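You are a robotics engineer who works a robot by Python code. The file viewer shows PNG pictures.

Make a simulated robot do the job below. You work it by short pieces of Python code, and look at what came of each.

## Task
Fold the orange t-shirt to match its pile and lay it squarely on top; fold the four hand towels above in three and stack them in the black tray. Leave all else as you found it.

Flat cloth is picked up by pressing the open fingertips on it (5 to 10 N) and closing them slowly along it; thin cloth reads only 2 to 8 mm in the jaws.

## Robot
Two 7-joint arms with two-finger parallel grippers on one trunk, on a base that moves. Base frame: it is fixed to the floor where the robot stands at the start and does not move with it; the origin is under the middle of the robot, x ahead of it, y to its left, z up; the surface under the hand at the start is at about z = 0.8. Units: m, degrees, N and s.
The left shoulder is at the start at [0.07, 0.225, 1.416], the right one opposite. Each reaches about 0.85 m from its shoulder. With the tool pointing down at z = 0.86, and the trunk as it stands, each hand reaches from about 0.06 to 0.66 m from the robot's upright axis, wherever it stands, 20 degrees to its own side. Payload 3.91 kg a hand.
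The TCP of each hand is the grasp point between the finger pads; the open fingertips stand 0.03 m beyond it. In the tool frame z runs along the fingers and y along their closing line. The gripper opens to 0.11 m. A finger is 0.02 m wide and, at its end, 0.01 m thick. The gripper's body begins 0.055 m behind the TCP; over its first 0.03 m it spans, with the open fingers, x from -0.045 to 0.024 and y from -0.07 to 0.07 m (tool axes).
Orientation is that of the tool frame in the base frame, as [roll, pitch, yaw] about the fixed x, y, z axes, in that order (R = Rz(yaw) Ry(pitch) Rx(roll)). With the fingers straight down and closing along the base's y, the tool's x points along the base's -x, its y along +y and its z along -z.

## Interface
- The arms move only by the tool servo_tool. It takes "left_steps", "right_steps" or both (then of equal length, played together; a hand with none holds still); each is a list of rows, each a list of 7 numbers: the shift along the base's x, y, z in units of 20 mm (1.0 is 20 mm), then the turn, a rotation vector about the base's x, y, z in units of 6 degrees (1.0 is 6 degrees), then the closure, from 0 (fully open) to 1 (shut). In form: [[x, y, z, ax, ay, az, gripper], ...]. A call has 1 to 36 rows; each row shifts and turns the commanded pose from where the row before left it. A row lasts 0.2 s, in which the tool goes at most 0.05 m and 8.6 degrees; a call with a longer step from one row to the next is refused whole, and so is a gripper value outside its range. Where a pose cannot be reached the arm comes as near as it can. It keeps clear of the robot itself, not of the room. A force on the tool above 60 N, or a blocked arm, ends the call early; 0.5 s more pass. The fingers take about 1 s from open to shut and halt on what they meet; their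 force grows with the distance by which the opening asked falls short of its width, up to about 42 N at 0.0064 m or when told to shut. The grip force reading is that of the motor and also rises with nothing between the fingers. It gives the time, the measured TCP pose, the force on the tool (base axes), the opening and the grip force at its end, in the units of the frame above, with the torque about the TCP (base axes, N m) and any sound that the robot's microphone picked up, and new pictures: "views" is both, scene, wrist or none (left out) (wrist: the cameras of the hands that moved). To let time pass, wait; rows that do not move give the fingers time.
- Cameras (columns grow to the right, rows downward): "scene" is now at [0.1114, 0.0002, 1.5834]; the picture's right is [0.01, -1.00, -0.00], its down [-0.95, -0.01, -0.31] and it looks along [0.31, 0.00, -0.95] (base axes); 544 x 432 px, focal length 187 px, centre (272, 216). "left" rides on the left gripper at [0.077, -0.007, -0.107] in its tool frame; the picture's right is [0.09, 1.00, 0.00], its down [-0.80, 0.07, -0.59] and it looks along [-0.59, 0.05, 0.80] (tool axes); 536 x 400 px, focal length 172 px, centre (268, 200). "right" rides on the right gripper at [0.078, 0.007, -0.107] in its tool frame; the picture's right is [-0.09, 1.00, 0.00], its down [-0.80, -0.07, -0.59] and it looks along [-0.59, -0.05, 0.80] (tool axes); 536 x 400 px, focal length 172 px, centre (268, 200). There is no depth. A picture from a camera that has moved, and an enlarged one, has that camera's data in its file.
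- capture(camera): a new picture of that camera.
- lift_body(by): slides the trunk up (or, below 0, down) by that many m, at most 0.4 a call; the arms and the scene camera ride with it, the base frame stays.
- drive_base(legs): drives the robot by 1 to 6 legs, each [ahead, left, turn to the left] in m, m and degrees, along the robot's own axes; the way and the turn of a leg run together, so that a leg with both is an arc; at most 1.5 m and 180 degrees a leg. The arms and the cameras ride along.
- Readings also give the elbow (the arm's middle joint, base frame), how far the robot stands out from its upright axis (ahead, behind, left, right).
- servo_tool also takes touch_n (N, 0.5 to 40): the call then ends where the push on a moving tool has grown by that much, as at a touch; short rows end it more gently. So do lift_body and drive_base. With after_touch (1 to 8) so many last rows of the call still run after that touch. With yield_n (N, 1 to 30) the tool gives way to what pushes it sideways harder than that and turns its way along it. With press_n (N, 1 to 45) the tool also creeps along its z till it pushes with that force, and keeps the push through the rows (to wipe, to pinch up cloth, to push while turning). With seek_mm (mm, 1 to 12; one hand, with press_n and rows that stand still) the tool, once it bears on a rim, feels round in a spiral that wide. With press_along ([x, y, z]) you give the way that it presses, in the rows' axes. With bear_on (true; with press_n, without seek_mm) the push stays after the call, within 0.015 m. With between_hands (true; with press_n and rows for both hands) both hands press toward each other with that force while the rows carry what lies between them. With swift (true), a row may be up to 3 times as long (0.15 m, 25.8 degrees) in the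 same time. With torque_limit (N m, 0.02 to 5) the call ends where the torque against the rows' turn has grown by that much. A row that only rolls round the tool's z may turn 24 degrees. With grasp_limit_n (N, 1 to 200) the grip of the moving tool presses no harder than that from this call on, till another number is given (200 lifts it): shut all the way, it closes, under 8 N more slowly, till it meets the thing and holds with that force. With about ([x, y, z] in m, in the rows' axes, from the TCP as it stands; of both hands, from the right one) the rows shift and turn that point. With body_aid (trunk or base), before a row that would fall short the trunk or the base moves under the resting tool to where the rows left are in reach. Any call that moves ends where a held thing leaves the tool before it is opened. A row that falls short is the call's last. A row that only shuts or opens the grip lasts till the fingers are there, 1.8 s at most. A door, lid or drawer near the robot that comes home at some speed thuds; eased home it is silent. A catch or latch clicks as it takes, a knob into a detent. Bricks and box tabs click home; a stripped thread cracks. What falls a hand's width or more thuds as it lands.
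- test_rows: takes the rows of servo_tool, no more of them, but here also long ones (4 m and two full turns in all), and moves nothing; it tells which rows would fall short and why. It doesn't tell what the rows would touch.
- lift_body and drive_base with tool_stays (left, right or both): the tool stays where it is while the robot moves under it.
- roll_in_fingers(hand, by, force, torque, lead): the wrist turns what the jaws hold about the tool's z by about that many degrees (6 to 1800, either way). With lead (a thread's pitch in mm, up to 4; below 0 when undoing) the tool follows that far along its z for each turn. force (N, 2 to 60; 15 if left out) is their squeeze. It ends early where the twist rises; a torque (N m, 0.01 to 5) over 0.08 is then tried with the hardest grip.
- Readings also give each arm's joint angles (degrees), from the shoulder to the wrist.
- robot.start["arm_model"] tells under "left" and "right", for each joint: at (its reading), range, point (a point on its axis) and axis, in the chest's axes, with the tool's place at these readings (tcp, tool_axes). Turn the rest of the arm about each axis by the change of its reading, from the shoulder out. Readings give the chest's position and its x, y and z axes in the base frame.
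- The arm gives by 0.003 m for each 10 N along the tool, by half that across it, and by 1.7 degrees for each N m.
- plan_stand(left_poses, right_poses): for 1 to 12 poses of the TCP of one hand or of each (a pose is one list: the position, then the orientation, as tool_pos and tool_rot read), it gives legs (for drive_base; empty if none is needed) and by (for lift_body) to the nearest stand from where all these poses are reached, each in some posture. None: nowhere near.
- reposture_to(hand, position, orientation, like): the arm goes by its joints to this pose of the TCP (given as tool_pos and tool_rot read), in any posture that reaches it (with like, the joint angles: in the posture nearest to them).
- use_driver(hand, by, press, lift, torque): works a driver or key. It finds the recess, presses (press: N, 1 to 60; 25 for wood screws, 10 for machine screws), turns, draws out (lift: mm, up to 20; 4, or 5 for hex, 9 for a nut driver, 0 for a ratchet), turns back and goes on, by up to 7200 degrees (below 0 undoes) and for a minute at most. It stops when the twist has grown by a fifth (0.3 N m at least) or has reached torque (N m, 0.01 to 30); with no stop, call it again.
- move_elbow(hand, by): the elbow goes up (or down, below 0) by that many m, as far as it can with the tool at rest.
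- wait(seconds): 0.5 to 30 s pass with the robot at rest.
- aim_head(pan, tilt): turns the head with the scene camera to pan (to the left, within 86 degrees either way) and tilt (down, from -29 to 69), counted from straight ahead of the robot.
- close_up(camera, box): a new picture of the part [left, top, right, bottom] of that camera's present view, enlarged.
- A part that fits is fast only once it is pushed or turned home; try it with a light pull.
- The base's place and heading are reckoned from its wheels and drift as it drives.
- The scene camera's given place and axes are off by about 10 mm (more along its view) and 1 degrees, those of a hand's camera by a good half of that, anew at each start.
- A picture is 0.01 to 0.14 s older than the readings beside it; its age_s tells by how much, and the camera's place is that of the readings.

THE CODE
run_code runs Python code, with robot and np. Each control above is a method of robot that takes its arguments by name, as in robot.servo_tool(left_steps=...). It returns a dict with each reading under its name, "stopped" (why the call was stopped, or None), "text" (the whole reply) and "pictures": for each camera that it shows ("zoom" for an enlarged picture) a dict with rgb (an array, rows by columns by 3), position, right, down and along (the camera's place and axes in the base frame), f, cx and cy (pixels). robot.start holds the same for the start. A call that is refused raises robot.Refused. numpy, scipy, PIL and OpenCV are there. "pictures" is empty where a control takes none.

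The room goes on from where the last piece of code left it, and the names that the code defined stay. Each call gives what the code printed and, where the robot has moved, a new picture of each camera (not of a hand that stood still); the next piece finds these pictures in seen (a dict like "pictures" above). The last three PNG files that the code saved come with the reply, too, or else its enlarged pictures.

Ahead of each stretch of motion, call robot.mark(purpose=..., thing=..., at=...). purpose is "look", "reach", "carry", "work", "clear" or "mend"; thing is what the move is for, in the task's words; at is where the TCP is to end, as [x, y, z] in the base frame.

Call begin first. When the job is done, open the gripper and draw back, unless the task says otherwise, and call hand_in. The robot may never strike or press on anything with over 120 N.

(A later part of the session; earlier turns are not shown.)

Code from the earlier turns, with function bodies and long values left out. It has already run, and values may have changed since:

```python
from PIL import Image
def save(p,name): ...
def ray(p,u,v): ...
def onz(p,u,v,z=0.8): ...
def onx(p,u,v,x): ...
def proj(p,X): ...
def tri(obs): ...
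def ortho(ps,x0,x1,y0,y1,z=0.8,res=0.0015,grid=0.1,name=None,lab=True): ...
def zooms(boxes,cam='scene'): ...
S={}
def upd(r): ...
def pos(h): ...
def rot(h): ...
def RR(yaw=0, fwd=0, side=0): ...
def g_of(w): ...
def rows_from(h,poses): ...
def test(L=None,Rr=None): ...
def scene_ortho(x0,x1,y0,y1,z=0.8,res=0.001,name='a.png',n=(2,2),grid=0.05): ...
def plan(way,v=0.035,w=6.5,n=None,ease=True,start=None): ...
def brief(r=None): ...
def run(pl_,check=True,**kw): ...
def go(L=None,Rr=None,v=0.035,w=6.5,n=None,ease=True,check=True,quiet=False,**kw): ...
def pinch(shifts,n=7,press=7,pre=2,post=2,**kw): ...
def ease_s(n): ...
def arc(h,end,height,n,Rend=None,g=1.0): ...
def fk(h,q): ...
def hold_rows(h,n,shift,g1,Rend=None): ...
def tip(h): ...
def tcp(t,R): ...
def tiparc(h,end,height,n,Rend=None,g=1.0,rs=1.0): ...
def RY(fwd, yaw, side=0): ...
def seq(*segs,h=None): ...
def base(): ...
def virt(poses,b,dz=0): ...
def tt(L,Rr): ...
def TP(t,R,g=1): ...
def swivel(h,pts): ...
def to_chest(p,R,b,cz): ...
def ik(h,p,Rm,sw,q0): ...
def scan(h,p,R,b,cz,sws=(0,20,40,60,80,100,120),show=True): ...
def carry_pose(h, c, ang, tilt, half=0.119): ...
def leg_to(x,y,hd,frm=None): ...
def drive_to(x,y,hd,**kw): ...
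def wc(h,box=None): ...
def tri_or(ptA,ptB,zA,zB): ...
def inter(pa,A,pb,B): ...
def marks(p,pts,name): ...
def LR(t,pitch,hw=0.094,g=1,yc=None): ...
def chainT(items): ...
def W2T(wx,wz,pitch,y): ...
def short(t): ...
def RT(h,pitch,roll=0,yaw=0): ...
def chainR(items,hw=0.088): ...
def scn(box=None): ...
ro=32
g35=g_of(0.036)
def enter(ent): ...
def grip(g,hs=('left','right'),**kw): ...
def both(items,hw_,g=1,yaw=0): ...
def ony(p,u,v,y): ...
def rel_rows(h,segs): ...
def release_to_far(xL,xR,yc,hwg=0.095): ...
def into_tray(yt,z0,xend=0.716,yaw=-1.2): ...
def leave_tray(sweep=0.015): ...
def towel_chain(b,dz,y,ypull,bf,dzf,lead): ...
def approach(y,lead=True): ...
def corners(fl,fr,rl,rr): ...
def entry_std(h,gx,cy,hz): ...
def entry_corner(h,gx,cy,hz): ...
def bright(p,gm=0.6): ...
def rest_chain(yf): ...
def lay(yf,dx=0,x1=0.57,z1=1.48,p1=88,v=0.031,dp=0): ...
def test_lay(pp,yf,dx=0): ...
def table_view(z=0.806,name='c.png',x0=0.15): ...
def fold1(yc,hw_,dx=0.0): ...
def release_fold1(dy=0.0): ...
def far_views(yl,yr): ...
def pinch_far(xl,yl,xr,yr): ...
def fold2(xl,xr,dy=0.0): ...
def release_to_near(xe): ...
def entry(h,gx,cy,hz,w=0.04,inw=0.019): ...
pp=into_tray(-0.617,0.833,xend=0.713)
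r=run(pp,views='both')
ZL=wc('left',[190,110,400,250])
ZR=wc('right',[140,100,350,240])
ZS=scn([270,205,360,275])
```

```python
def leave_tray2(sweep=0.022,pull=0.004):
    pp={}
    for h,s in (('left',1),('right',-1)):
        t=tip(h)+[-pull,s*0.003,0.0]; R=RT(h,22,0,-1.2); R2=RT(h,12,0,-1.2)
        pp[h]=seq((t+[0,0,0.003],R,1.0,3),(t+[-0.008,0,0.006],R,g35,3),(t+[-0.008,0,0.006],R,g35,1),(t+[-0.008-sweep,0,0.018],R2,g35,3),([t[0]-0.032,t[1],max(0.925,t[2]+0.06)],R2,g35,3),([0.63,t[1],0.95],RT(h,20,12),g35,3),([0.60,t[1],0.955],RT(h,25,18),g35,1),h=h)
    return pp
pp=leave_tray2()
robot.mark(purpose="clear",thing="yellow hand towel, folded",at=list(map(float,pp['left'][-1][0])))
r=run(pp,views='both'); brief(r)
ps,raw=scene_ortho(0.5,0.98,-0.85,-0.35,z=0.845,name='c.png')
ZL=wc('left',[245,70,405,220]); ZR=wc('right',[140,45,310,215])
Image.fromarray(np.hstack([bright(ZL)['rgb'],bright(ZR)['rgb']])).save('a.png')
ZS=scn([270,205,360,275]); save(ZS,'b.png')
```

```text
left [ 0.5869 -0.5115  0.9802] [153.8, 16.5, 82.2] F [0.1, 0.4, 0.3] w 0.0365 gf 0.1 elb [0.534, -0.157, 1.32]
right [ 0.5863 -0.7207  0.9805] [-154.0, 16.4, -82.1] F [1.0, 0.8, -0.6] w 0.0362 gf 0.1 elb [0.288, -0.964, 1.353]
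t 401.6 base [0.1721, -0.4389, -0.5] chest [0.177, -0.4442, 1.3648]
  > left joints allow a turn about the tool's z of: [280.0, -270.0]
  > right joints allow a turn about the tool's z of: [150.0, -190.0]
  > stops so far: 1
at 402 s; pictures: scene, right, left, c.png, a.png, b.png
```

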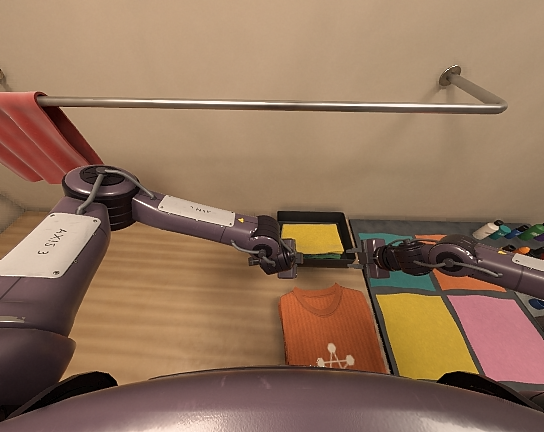

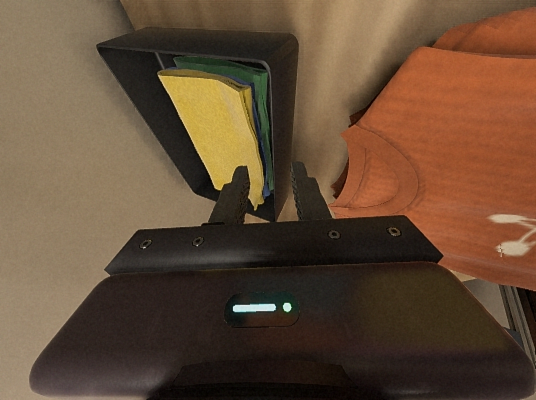

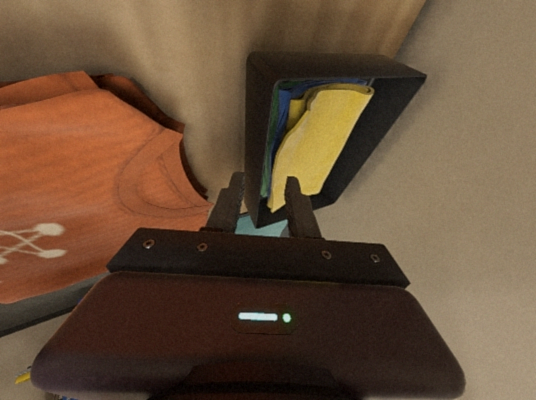

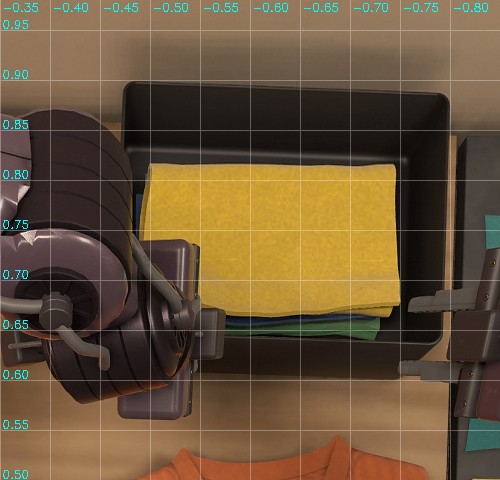

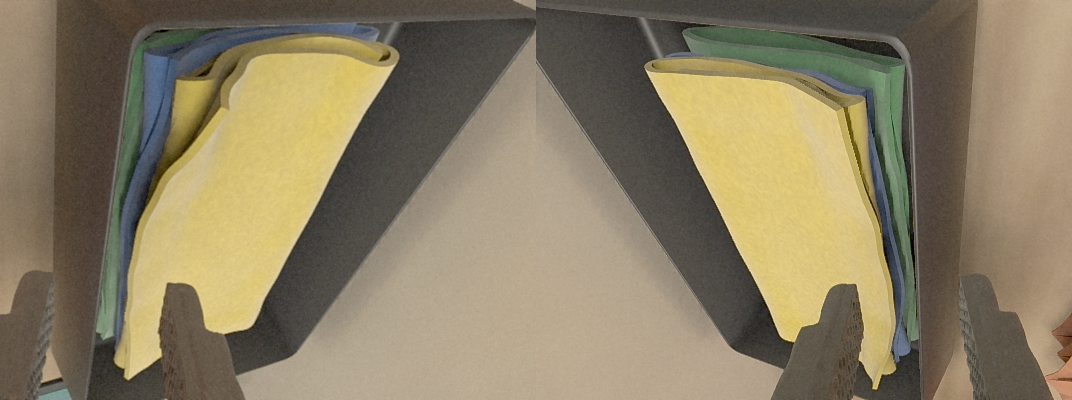

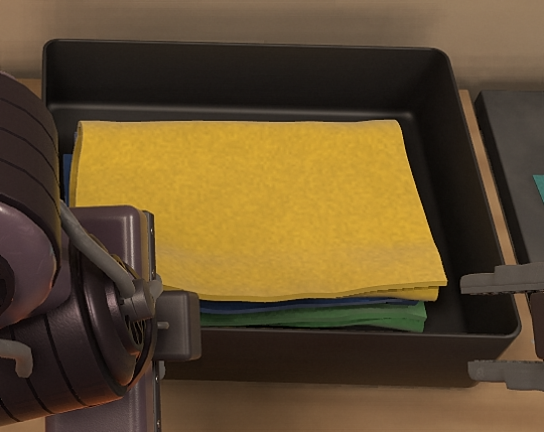

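```python
ZL=wc('left',[265,72,355,140]); ZR=wc('right',[225,165,290,220])
Image.fromarray(np.hstack([bright(ZL)['rgb'],bright(ZR)['rgb']])).save('a.png')
```

```text
at 402 s; pictures: a.png
```

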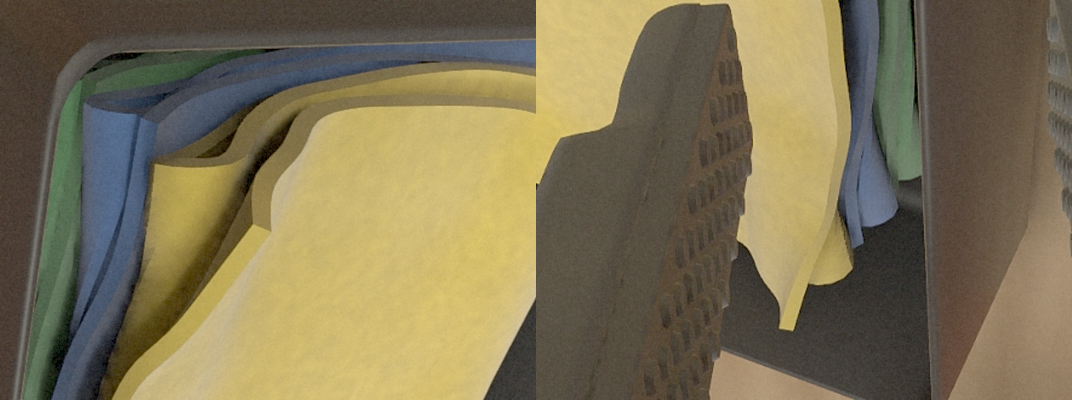

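```python
print(tri([(ZL,263,228),(ZR,252,329)]), tri([(ZL,155,162),(ZR,315,268)]), tri([(ZL,85,103),(ZR,360,213)]))
```

```text
[ 0.681  -0.4961  0.8861] [ 0.6719 -0.4957  0.8581] [ 0.6676 -0.4946  0.8324]
at 402 s; pictures: none, as the robot has not moved
```

```python
robot.mark(purpose="reach",thing="red hand towel",at=[0.415,-0.03,0.98])
r=drive_to(0.005,0.04,0); brief(r)
ZS=scn([170,60,310,190]); save(ZS,'a.png')
print(S['left_joint angles'],S['right_joint angles'],S['stands out'])
```

```text
left [ 0.4196 -0.0255  0.9808] [153.8, 16.3, 82.1] F [0.1, -0.3, 0.0] w 0.0365 gf 0.1 elb [0.368, 0.3281, 1.32]
right [ 0.4186 -0.2347  0.981 ] [-153.9, 16.4, -82.2] F [-1.3, 2.2, 1.0] w 0.0362 gf 0.1 elb [0.12, -0.478, 1.353]
t 405.2 base [0.0055, 0.0434, -0.3] chest [0.0094, 0.0427, 1.3648]
  > stops so far: 1
[82.7, 15.3, -112.7, 107.3, -46.0, -37.3, 77.2] [89.2, 83.6, -124.0, 120.7, -28.1, -11.8, 19.9] [0.46, 0.26, 0.35, 0.59]
at 405 s; pictures: scene, right, left, a.png
```

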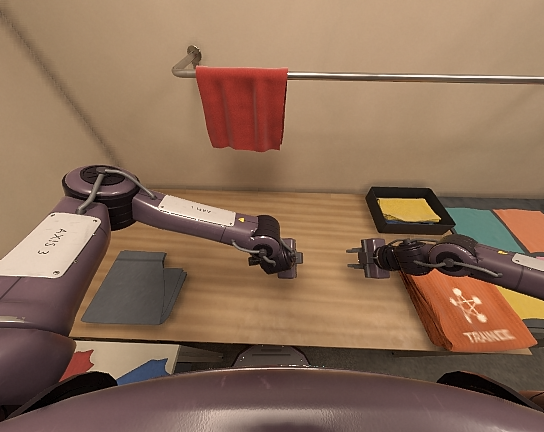

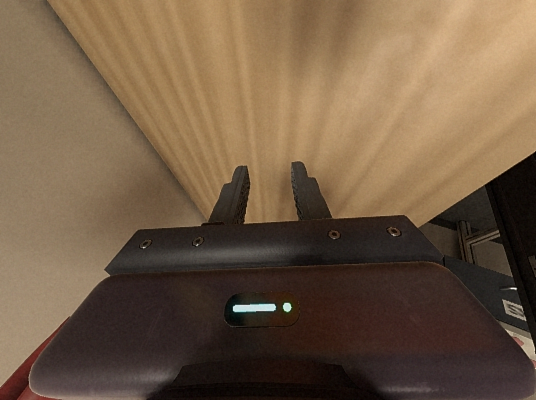

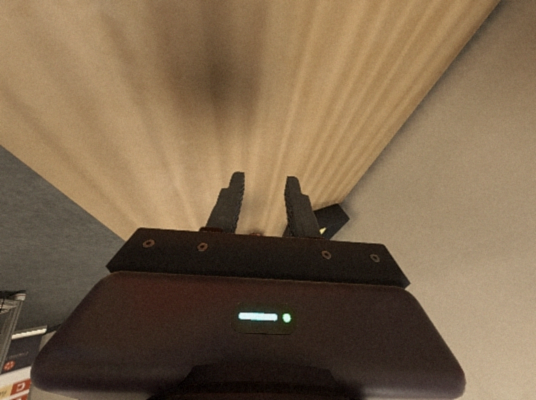

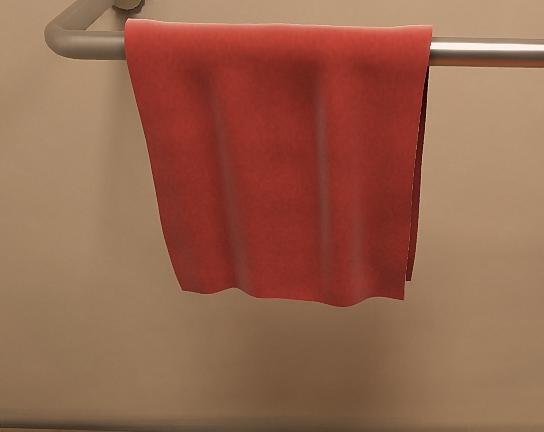

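```python
a,b=onx(ZS,183,291,0.705),onx(ZS,404,299,0.705); print(a,b,onx(ZS,125,35,0.71),onx(ZS,433,40,0.71))
y=(a[1]+b[1])/2; print(y)
it=[([0.51,y-0.12,0.965],33,ro),([0.58,y-0.03,0.99],57,ro),([0.65,y,1.055],100,ro)]
L,Rr=both(it,0.088,g=g35); L2,R2=both([([0.665,y,1.13],145,ro)],0.10,g=g35)
pp=plan({'left':L+L2,'right':Rr+R2},v=0.04,w=7.5); print(len(pp['left']))
t=robot.test_rows(**{h+'_steps':rows_from(h,pp[h]) for h in pp}); print(t['text'])
# and the entry that follows
print(tt(pp['left']+entry('left',0.72,a[1],1.2),pp['right']+entry('right',0.72,b[1],1.2)))
```

```text
[0.705  0.2297 1.2126] [0.705  0.0119 1.2024] [0.71   0.2222 1.4163] [ 0.71   -0.003   1.4126]
0.12076647530608278
21
every row is in reach
every row is in reach
at 405 s; pictures: scene
```

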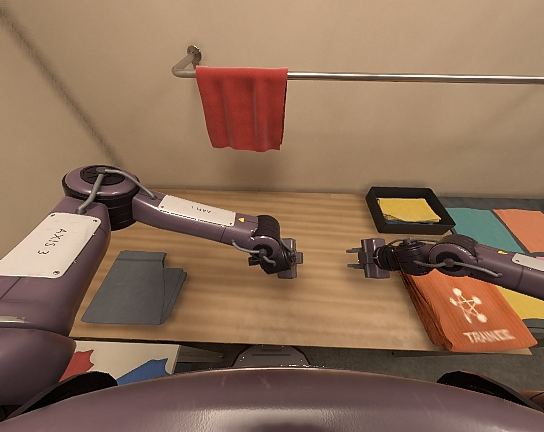

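```python
robot.mark(purpose="reach",thing="red hand towel",at=list(map(float,pp['left'][-1][0])))
r=run(pp,views='both'); brief(r)
print(S['left_joint angles'],S['right_joint angles'])
ZL=wc('left',[150,60,400,250]); ZR=wc('right',[140,50,390,240]); ZS=scn([170,60,310,190])
save(bright(ZL),'a.png'); save(bright(ZR),'b.png'); save(ZS,'c.png')
```

```text
left [0.6509 0.2363 1.1092] [39.7, -25.6, 70.1] F [-1.9, 1.0, -2.4] w 0.0365 gf 0.0 elb [0.271, 0.306, 1.138]
right [0.6518 0.0036 1.109 ] [-39.7, -25.8, -70.2] F [0.1, 3.2, 0.5] w 0.0362 gf 0.1 elb [0.274, -0.147, 1.144]
t 410.9 base [0.0055, 0.0434, -0.3] chest [0.0112, 0.0451, 1.3645]
  > left joints allow a turn about the tool's z of: [120.0, -310.0]
  > right joints allow a turn about the tool's z of: [320.0, -130.0]
  > stops so far: 1
[37.5, 9.8, -38.9, 24.0, 64.1, 81.1, -30.1] [39.8, -3.9, -50.5, 20.6, 61.0, 71.5, -44.9]
at 411 s; pictures: scene, right, left, a.png, b.png, c.png
```

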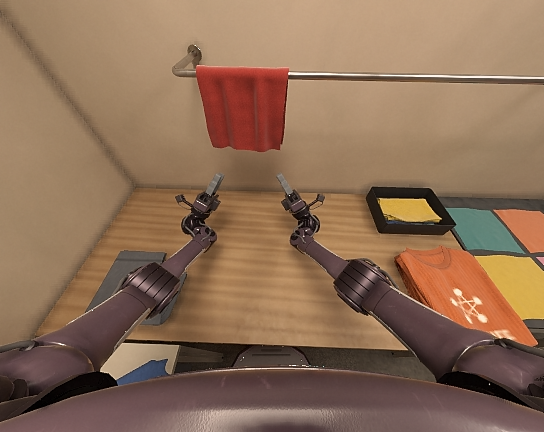

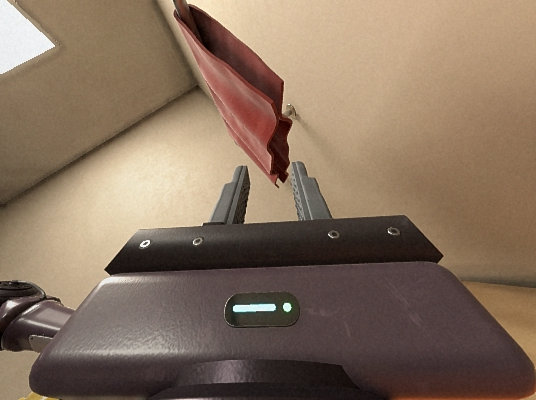

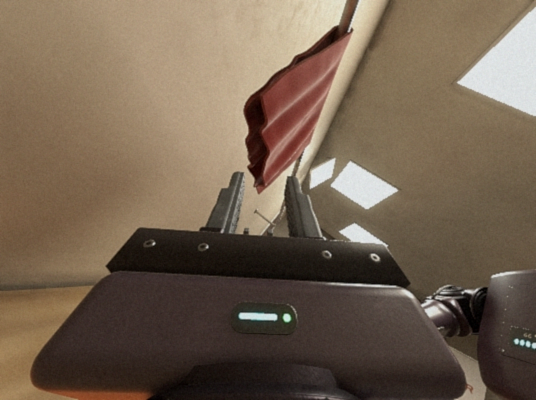

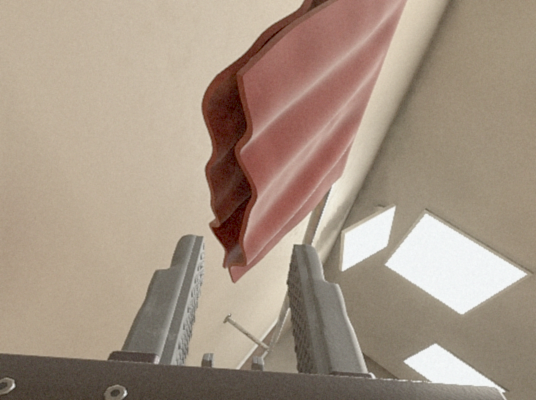

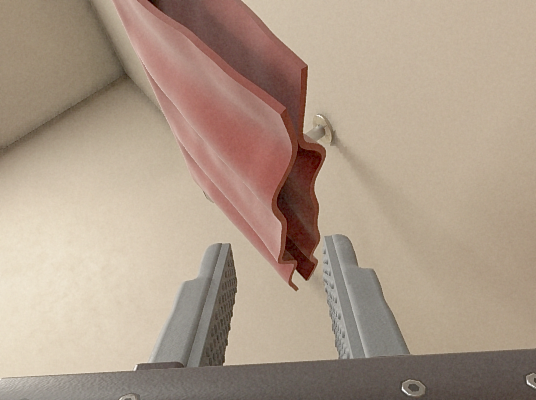

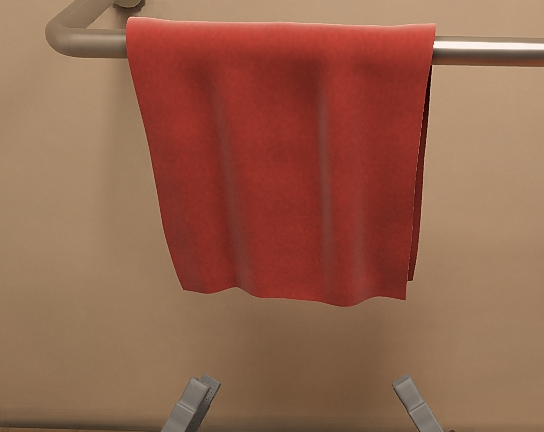

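```python
FL,FR=corners([(240,74),(297,290),(184,290)],[(233,281),(285,109),(406,299)],[(204,96),(309,279)],[(225,266),(305,66)])
```

```text
FL [0.7263 0.2396 1.198 ] FR [0.7179 0.0135 1.1924] RL [0.7397 0.2256 1.1907] RR [0.7375 0.0097 1.2016]
left view y from 0.27  right view y from 0.09999999999999999
at 411 s; pictures: a.png, b.png
```

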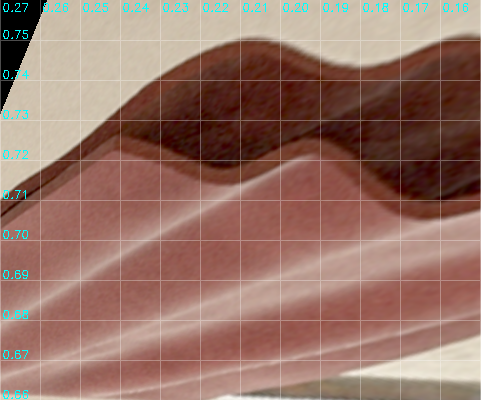

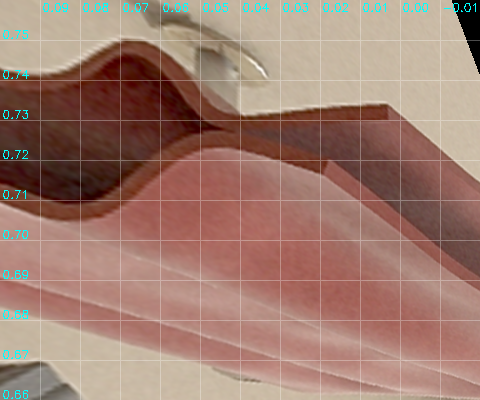

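```python
E=entry('left',0.731,0.241,1.198)
robot.mark(purpose="reach",thing="red hand towel, front left corner",at=list(map(float,E[-1][0])))
r=go(E,None,v=0.012,views='both')
ZL=wc('left',[170,90,370,250]); save(bright(ZL),'a.png')
ZR=wc('right',[190,60,350,230]); save(bright(ZR),'b.png')
```

```text
left [0.7083 0.2248 1.2096] [39.1, -25.7, 70.6] F [-3.0, 0.0, -2.8] w 0.0395 gf 0.0 elb [0.309, 0.32, 1.182]
right [0.6518 0.0042 1.1087] [-39.7, -25.8, -70.2] F [0.4, 3.2, 0.4] w 0.0362 gf 0.0 elb [0.274, -0.147, 1.144]
t 414.5 base [0.0055, 0.0434, -0.3] chest [0.0117, 0.0452, 1.3654]
  > left joints allow a turn about the tool's z of: [150.0, -320.0]
  > stops so far: 1
at 415 s; pictures: scene, left, a.png, b.png
```

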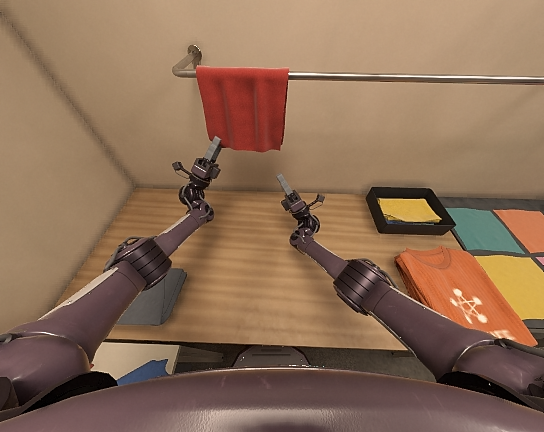

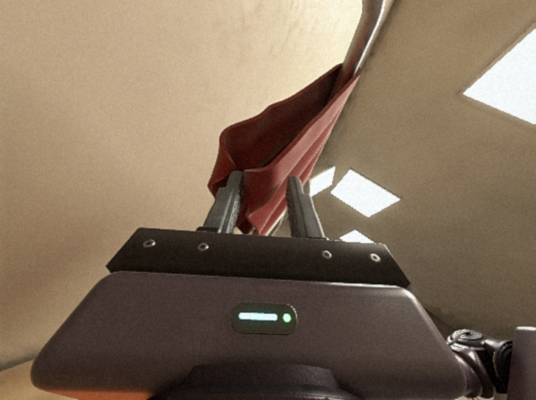

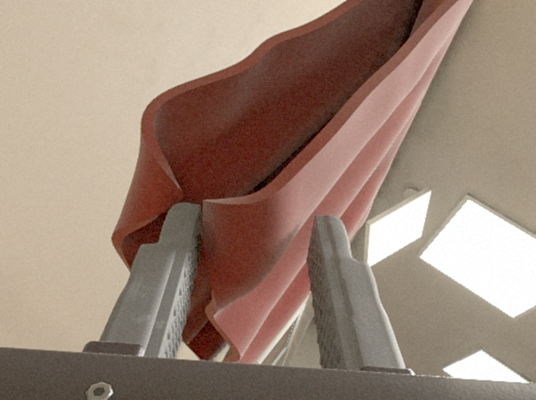

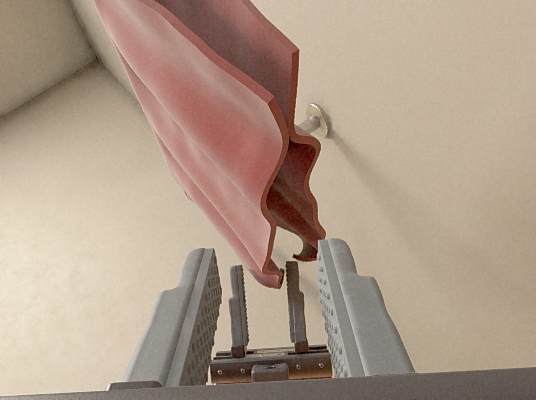

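```python
r=grip(1.0,hs=('left',)); print(S['left_grip_width'])
t=tip('left'); print(t)
robot.mark(purpose="work",thing="red hand towel",at=list(map(float,tcp([t[0]-0.05,t[1],t[2]+0.006],RT('left',143,ro)))))
r=go([TP([t[0]-0.05,t[1],t[2]+0.006],RT('left',143,ro),1)],None,v=0.015,views='both')
ZL=wc('left',[150,60,400,250]); ZR=wc('right',[140,50,390,240]); ZS=scn([170,60,310,190])
save(bright(ZL),'a.png'); save(bright(ZR),'b.png'); save(ZS,'c.png')
```

```text
0.0041
[0.7222 0.2092 1.2305]
left [0.6559 0.2248 1.217 ] [41.4, -25.0, 69.8] F [-4.8, -1.8, -2.1] w 0.0041 gf 42.3 elb [0.266, 0.425, 1.191]
right [0.6517 0.0045 1.1088] [-39.7, -25.8, -70.2] F [0.9, 2.4, -0.4] w 0.0362 gf 0.0 elb [0.274, -0.147, 1.144]
t 419.1 base [0.0054, 0.0434, -0.3] chest [0.0113, 0.0457, 1.3651]
  > left joints allow a turn about the tool's z of: [150.0, -310.0]
  > stops so far: 1
at 419 s; pictures: scene, left, a.png, b.png, c.png
```

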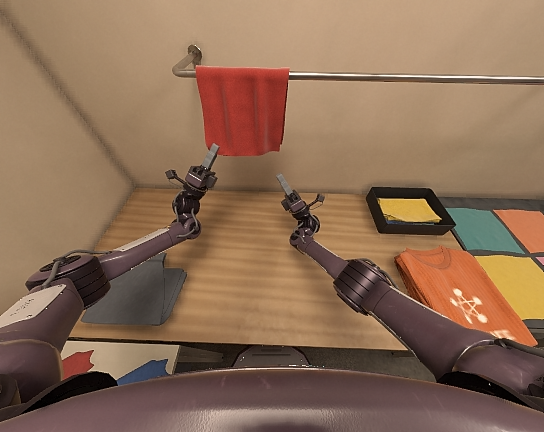

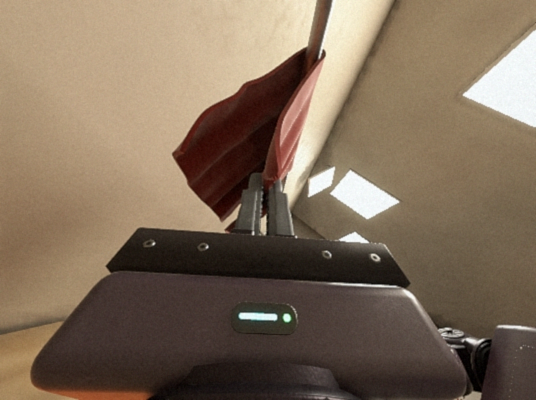

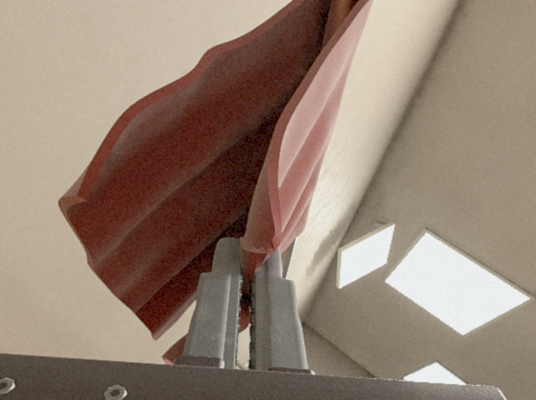

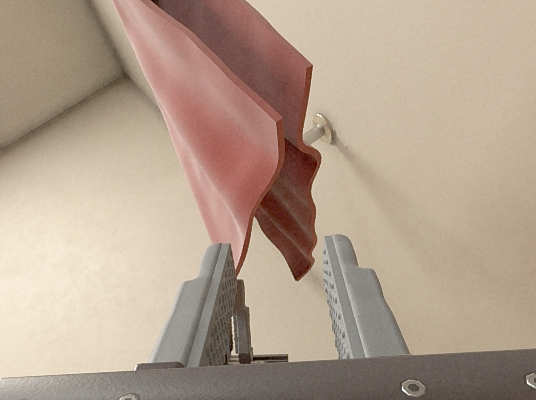

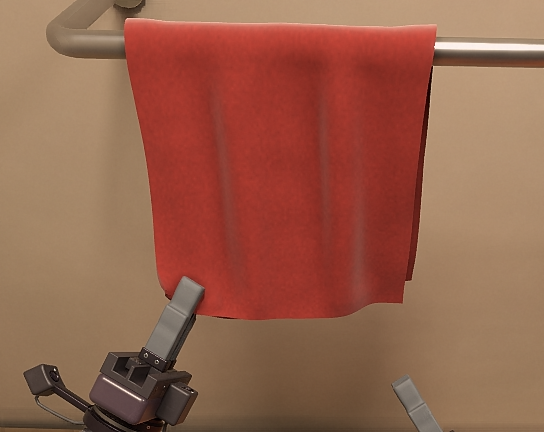

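```python
FR=tri([(ZR,278,121),(ZS,403,303)]); print(FR)
ortho([bright(ZR)],0.66,0.76,-0.02,0.10,z=FR[2],res=0.00025,grid=0.01,name='b.png')
```

```text
[0.7137 0.0171 1.1904]
at 419 s; pictures: b.png
```

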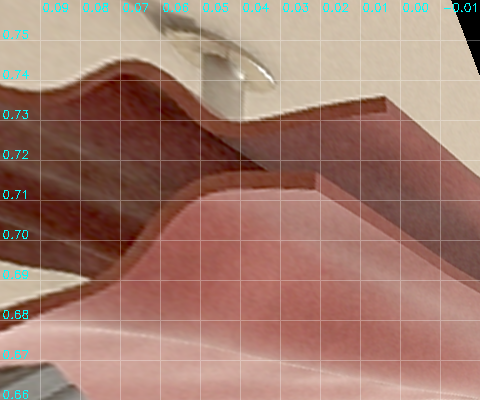

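```python
t=tip('left'); E=entry('right',0.718,0.02,1.191)
robot.mark(purpose="reach",thing="red hand towel, front right corner",at=list(map(float,E[-1][0])))
r=go([TP([t[0]-0.027,t[1]+0.002,t[2]+0.007],RT('left',141,ro),1)],E[:1],v=0.014,views='both')
ZR=wc('right',[170,60,370,220]); ZS=scn([200,100,310,190])
save(bright(ZR),'b.png'); save(ZS,'c.png')
```

```text
left [0.6291 0.2278 1.2241] [43.5, -24.3, 68.5] F [-4.6, -0.4, -3.0] w 0.0041 gf 42.4 elb [0.247, 0.458, 1.205]
right [0.6809 0.0229 1.1514] [-39.2, -26.0, -70.3] F [-0.1, 0.6, 1.3] w 0.0394 gf 0.1 elb [0.293, -0.138, 1.165]
t 421.5 base [0.0055, 0.0434, -0.3] chest [0.0112, 0.0461, 1.3651]
  > left joints allow a turn about the tool's z of: [140.0, -300.0]
  > right joints allow a turn about the tool's z of: [320.0, -130.0]
  > stops so far: 1
at 422 s; pictures: scene, right, left, b.png, c.png
```

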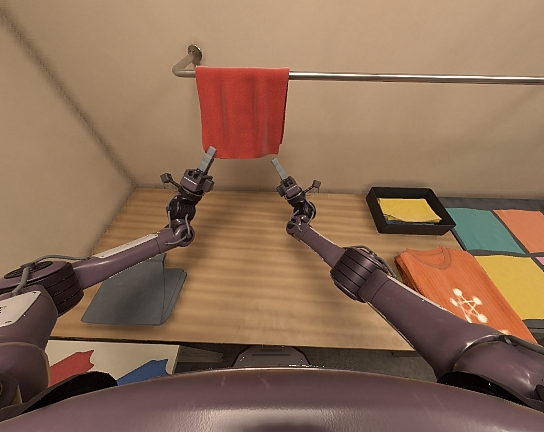

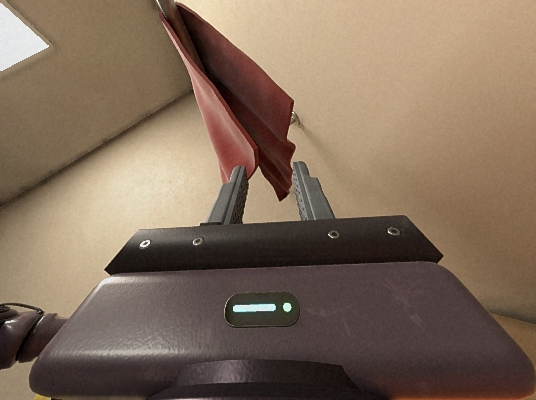

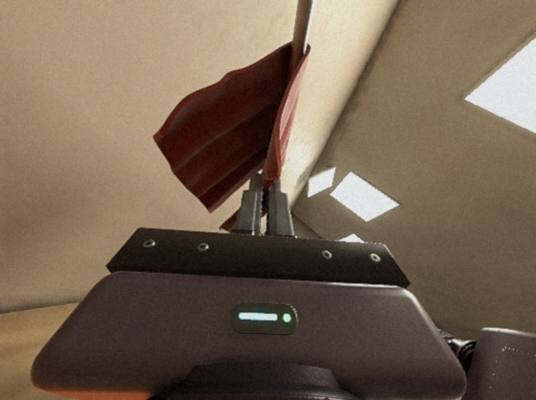

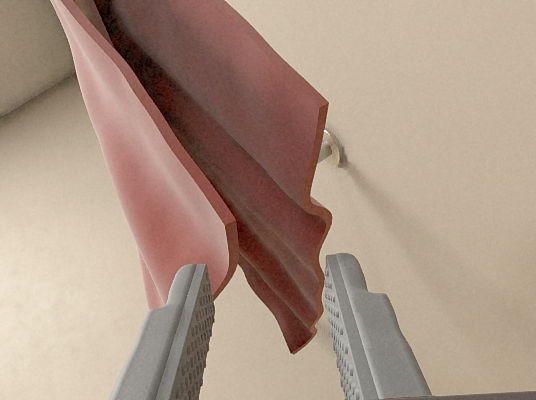

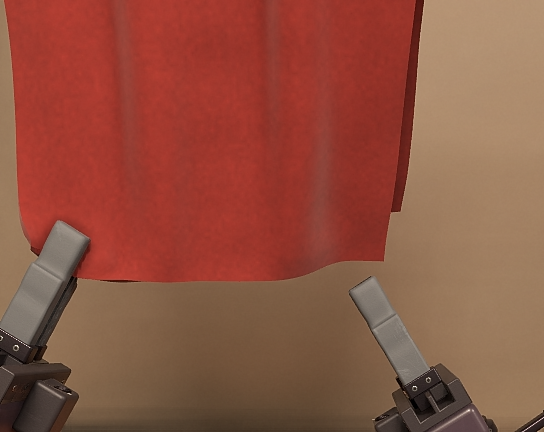

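```python
FR=tri([(ZR,230,222),(ZS,384,261)]); print(FR)
ortho([bright(ZR)],0.66,0.76,-0.02,0.10,z=FR[2],res=0.00025,grid=0.01,name='b.png')
```

```text
[0.6945 0.021  1.1908]
at 422 s; pictures: b.png
```

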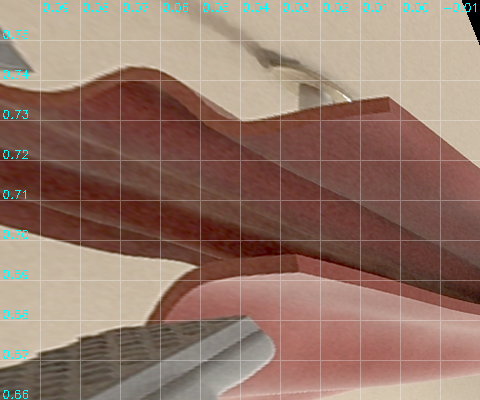

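```python
E=entry('right',0.709,0.021,1.191)
robot.mark(purpose="reach",thing="red hand towel, front right corner",at=list(map(float,E[-1][0])))
r=go(None,E[1:],v=0.012,views='both')
ZR=wc('right',[170,80,370,240]); save(bright(ZR),'b.png')
ZS=scn([190,110,300,190]); save(ZS,'c.png')
```

```text
left [0.6297 0.2276 1.224 ] [43.6, -24.3, 68.4] F [-3.6, -0.7, -1.3] w 0.0041 gf 41.9 elb [0.247, 0.458, 1.205]
right [0.6847 0.0374 1.2038] [-39.8, -25.4, -70.2] F [2.3, 1.2, 0.7] w 0.0394 gf 0.1 elb [0.305, -0.188, 1.174]
t 423.3 base [0.0055, 0.0434, -0.3] chest [0.0114, 0.0459, 1.3653]
  > right joints allow a turn about the tool's z of: [340.0, -150.0]
  > stops so far: 1
at 424 s; pictures: scene, right, b.png, c.png
```

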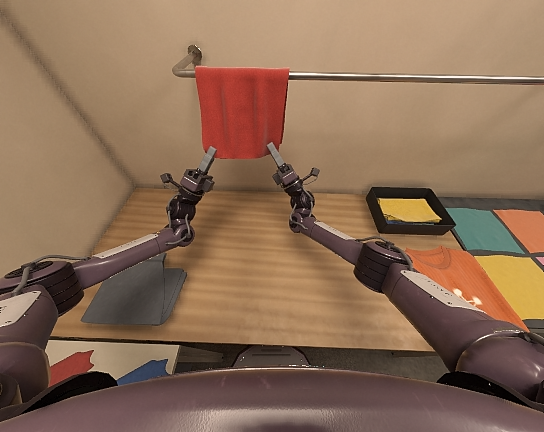

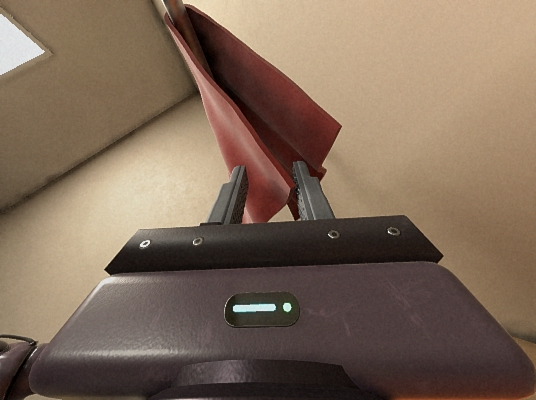

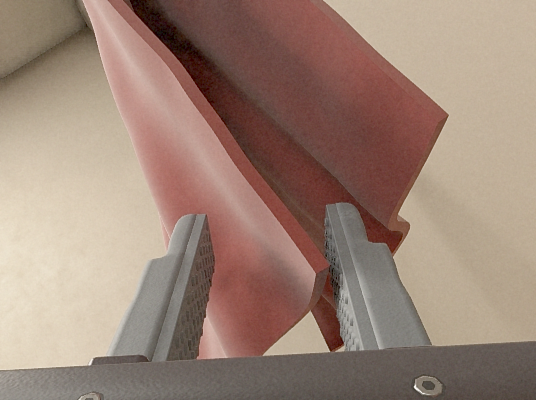

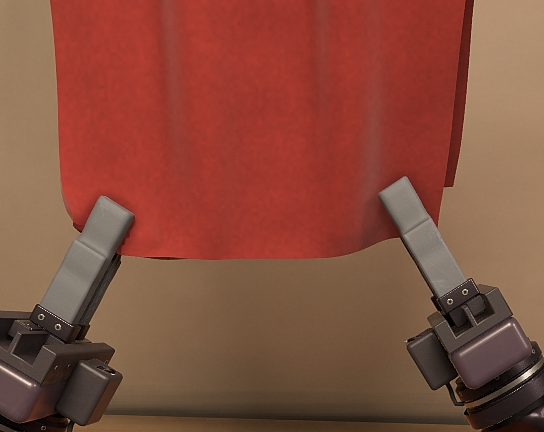

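```python
r=grip(1.0,hs=('right',)); brief(r)
ZL=wc('left',[190,110,350,250]); ZR=wc('right',[190,100,350,240])
Image.fromarray(np.hstack([bright(ZL)['rgb'],bright(ZR)['rgb']])).save('a.png')
print(tip('left'),tip('right'),np.linalg.norm(tip('left')-tip('right')))
```

```text
left [0.6296 0.2277 1.2241] [43.6, -24.3, 68.5] F [-3.7, -0.6, -1.3] w 0.0041 gf 42.2 elb [0.247, 0.458, 1.205]
right [0.685  0.037  1.2036] [-39.9, -25.4, -70.1] F [2.0, 1.4, 0.9] w 0.0029 gf 41.9 elb [0.305, -0.189, 1.175]
t 424.4 base [0.0055, 0.0434, -0.3] chest [0.0113, 0.0458, 1.3653]
  > right joints allow a turn about the tool's z of: [340.0, -150.0]
  > stops so far: 1
[0.6456 0.2118 1.2439] [0.6997 0.0528 1.2244] 0.1690699052614147
at 425 s; pictures: scene, right, a.png
```

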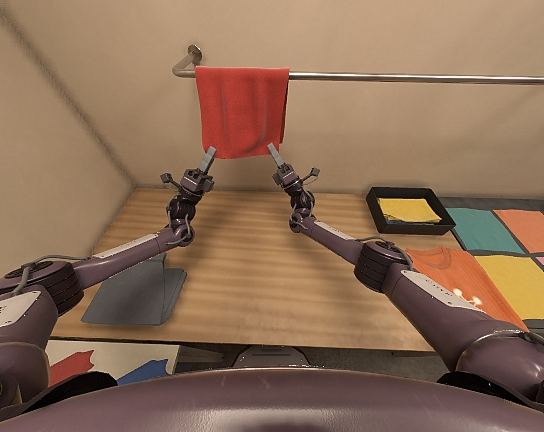

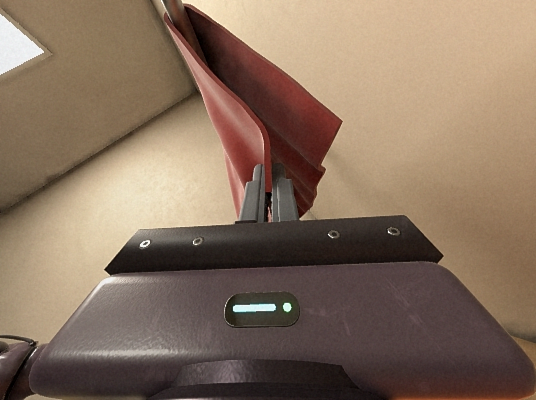

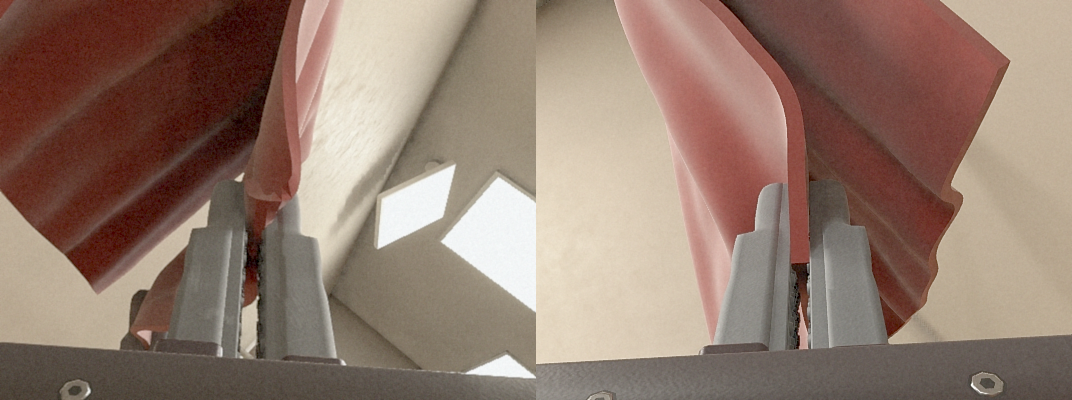

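```python
hw=0.085
L,Rr=both([([0.63,0.128,1.258],137,ro),([0.57,0.115,1.32],130,ro),([0.51,0.09,1.45],118,ro),([0.47,0.062,1.58],110,ro),([0.45,0.045,1.69],105,ro)],hw)
robot.mark(purpose="carry",thing="red hand towel",at=list(map(float,L[-1][0])))
r=go(L,Rr,v=0.03,views='both')
print(S['left_joint angles'],S['right_joint angles'])
```

```text
left [0.4259 0.1454 1.6836] [77.0, -7.8, 58.5] F [-2.1, -0.9, -2.4] w 0.0038 gf 41.8 elb [0.226, 0.515, 1.451]
right [ 0.4265 -0.0561  1.6829] [-77.0, -8.0, -59.2] F [-0.3, 2.3, 0.7] w 0.0029 gf 41.9 elb [0.206, -0.433, 1.462]
t 430.5 base [0.0054, 0.0434, -0.3] chest [0.0089, 0.0444, 1.3647]
  > left joints allow a turn about the tool's z of: [210.0, -140.0]
  > right joints allow a turn about the tool's z of: [140.0, -210.0]
  > stops so far: 1
[115.7, 58.1, -45.0, 123.7, -58.4, -18.8, 33.8] [121.7, 59.5, -53.1, 123.8, -54.4, -18.3, 35.2]
at 431 s; pictures: scene, right, left
```

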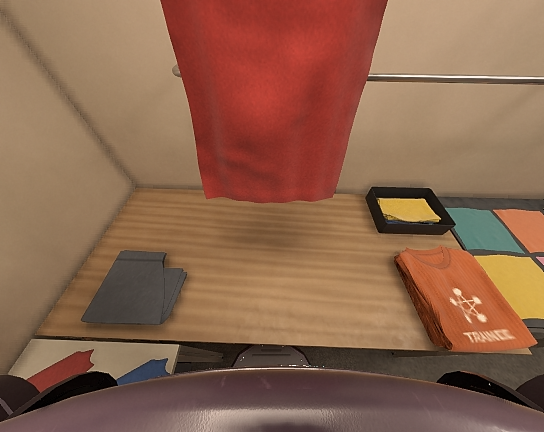

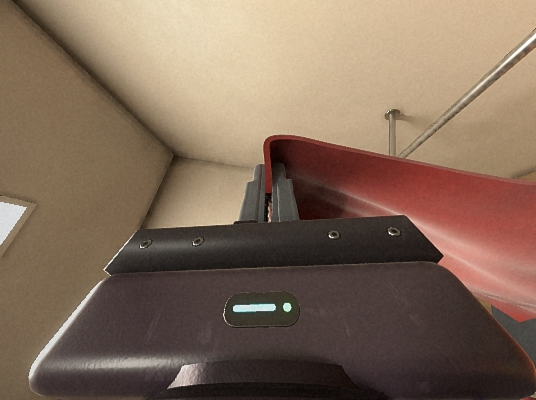

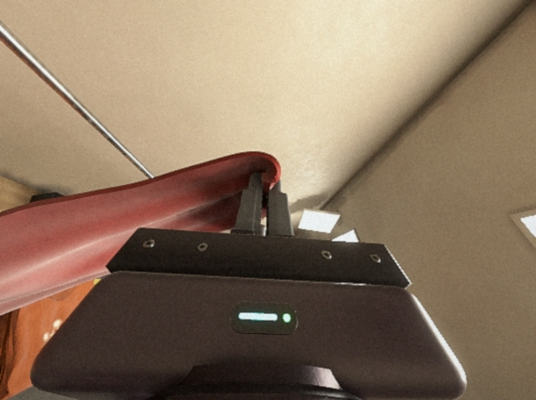

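```python
yf=0.04; dx=-0.03
pp=lay(yf,dx=dx); print(len(pp['left']),test_lay(pp,yf,dx))
ZS=scn([130,100,420,400]); print('table edge',onz(ZS,*proj(ZS,[[0.19,0.04,0.8]])[0],0.8))
ps,raw=scene_ortho(0.12,0.5,-0.3,0.5,z=0.80)
```

```text
32 every row is in reach
table edge [0.19 0.04 0.8 ]
at 433 s; pictures: scene, a.png
```

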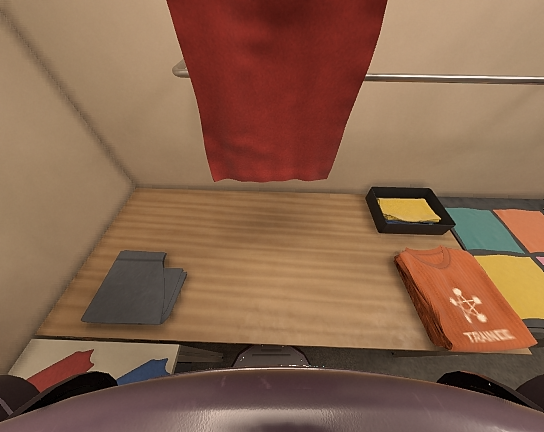

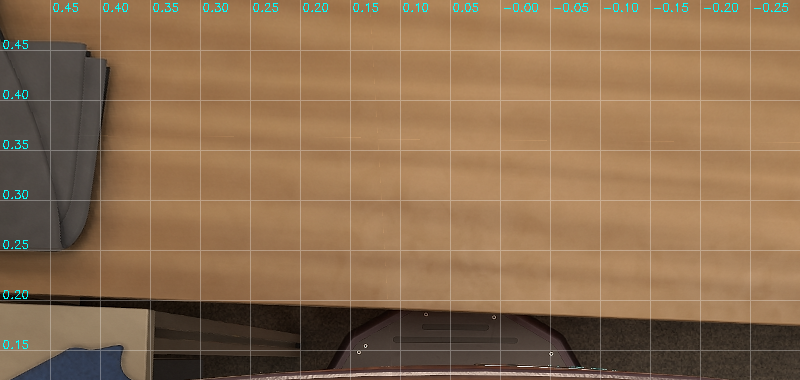

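```python
robot.mark(purpose="carry",thing="red hand towel",at=list(map(float,pp['left'][-1][0])))
r=run(pp,views='both'); brief(r)
print(S['left_joint angles'],S['right_joint angles'])
ps,raw=scene_ortho(0.18,0.72,-0.22,0.30,z=0.804)
```

```text
left [0.2229 0.1408 0.9453] [177.7, 31.7, 88.7] F [-1.1, -0.8, 0.8] w 0.0038 gf 41.8 elb [0.154, 0.545, 1.275]
right [ 0.2232 -0.0605  0.9459] [-177.6, 32.2, -88.6] F [-0.3, 0.6, 0.4] w 0.0029 gf 42.1 elb [0.154, -0.46, 1.287]
t 440.7 base [0.0054, 0.0434, -0.3] chest [0.008, 0.0444, 1.3642]
  > left joints allow a turn about the tool's z of: [210.0, -140.0]
  > right joints allow a turn about the tool's z of: [140.0, -210.0]
  > stops so far: 1
[40.7, 71.0, -95.2, 134.8, -29.5, -23.4, 33.9] [49.9, 71.5, -104.5, 134.5, -27.6, -20.9, 33.9]
at 441 s; pictures: scene, right, left, a.png
```

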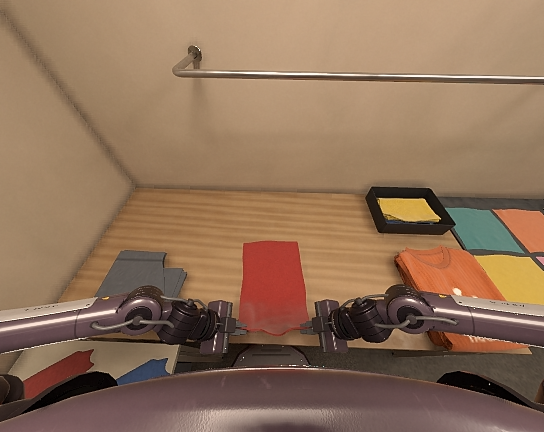

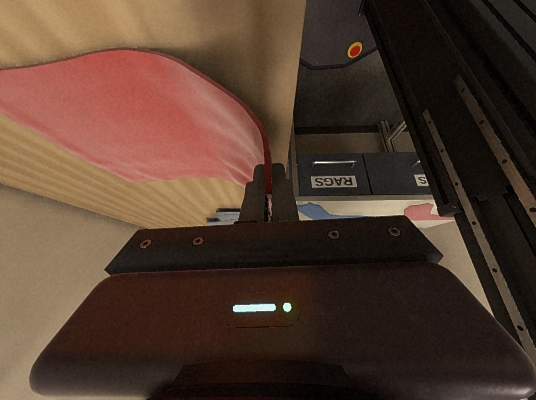

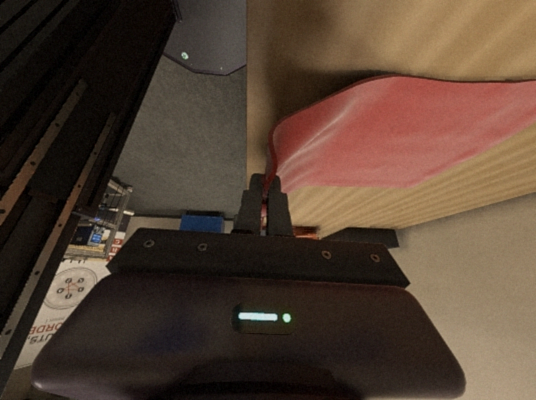

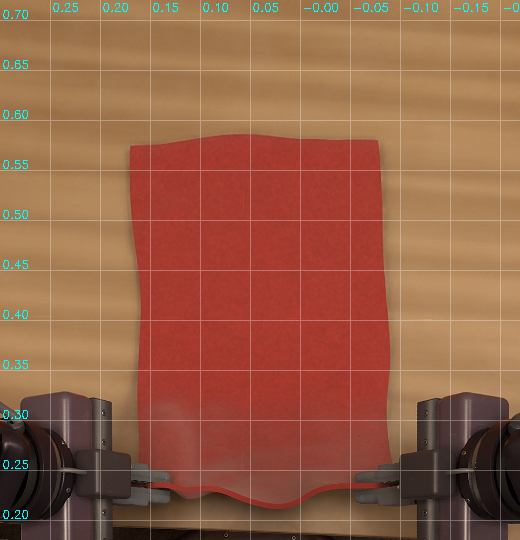

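```python
yc=0.037; dx=-0.027
robot.mark(purpose="work",thing="red hand towel, first fold",at=list(map(float,tcp([0.403+dx,yc+0.088,0.824],RT('left',-13,ro)))))
r=fold1(yc,0.088,dx=dx)
ps,raw=scene_ortho(0.18,0.72,-0.22,0.30,z=0.808)
ZL=wc('left',[140,90,340,240]); ZR=wc('right',[200,80,400,230])
Image.fromarray(np.hstack([bright(ZL)['rgb'],bright(ZR)['rgb']])).save('b.png')
```

```text
left [0.3819 0.141  0.8492] [-165.0, 31.0, 97.7] F [0.9, -2.0, -0.5] w 0.0038 gf 42.0 elb [0.259, 0.459, 1.218]
right [ 0.3815 -0.0673  0.8489] [165.1, 31.0, -97.8] F [-0.8, 1.4, 0.2] w 0.0029 gf 42.1 elb [0.265, -0.375, 1.239]
t 443.6 base [0.0055, 0.0434, -0.3] chest [0.0103, 0.0443, 1.364]
  > left joints allow a turn about the tool's z of: [240.0, -150.0]
  > right joints allow a turn about the tool's z of: [150.0, -240.0]
  > stops so far: 1
at 444 s; pictures: scene, right, left, a.png, b.png
```

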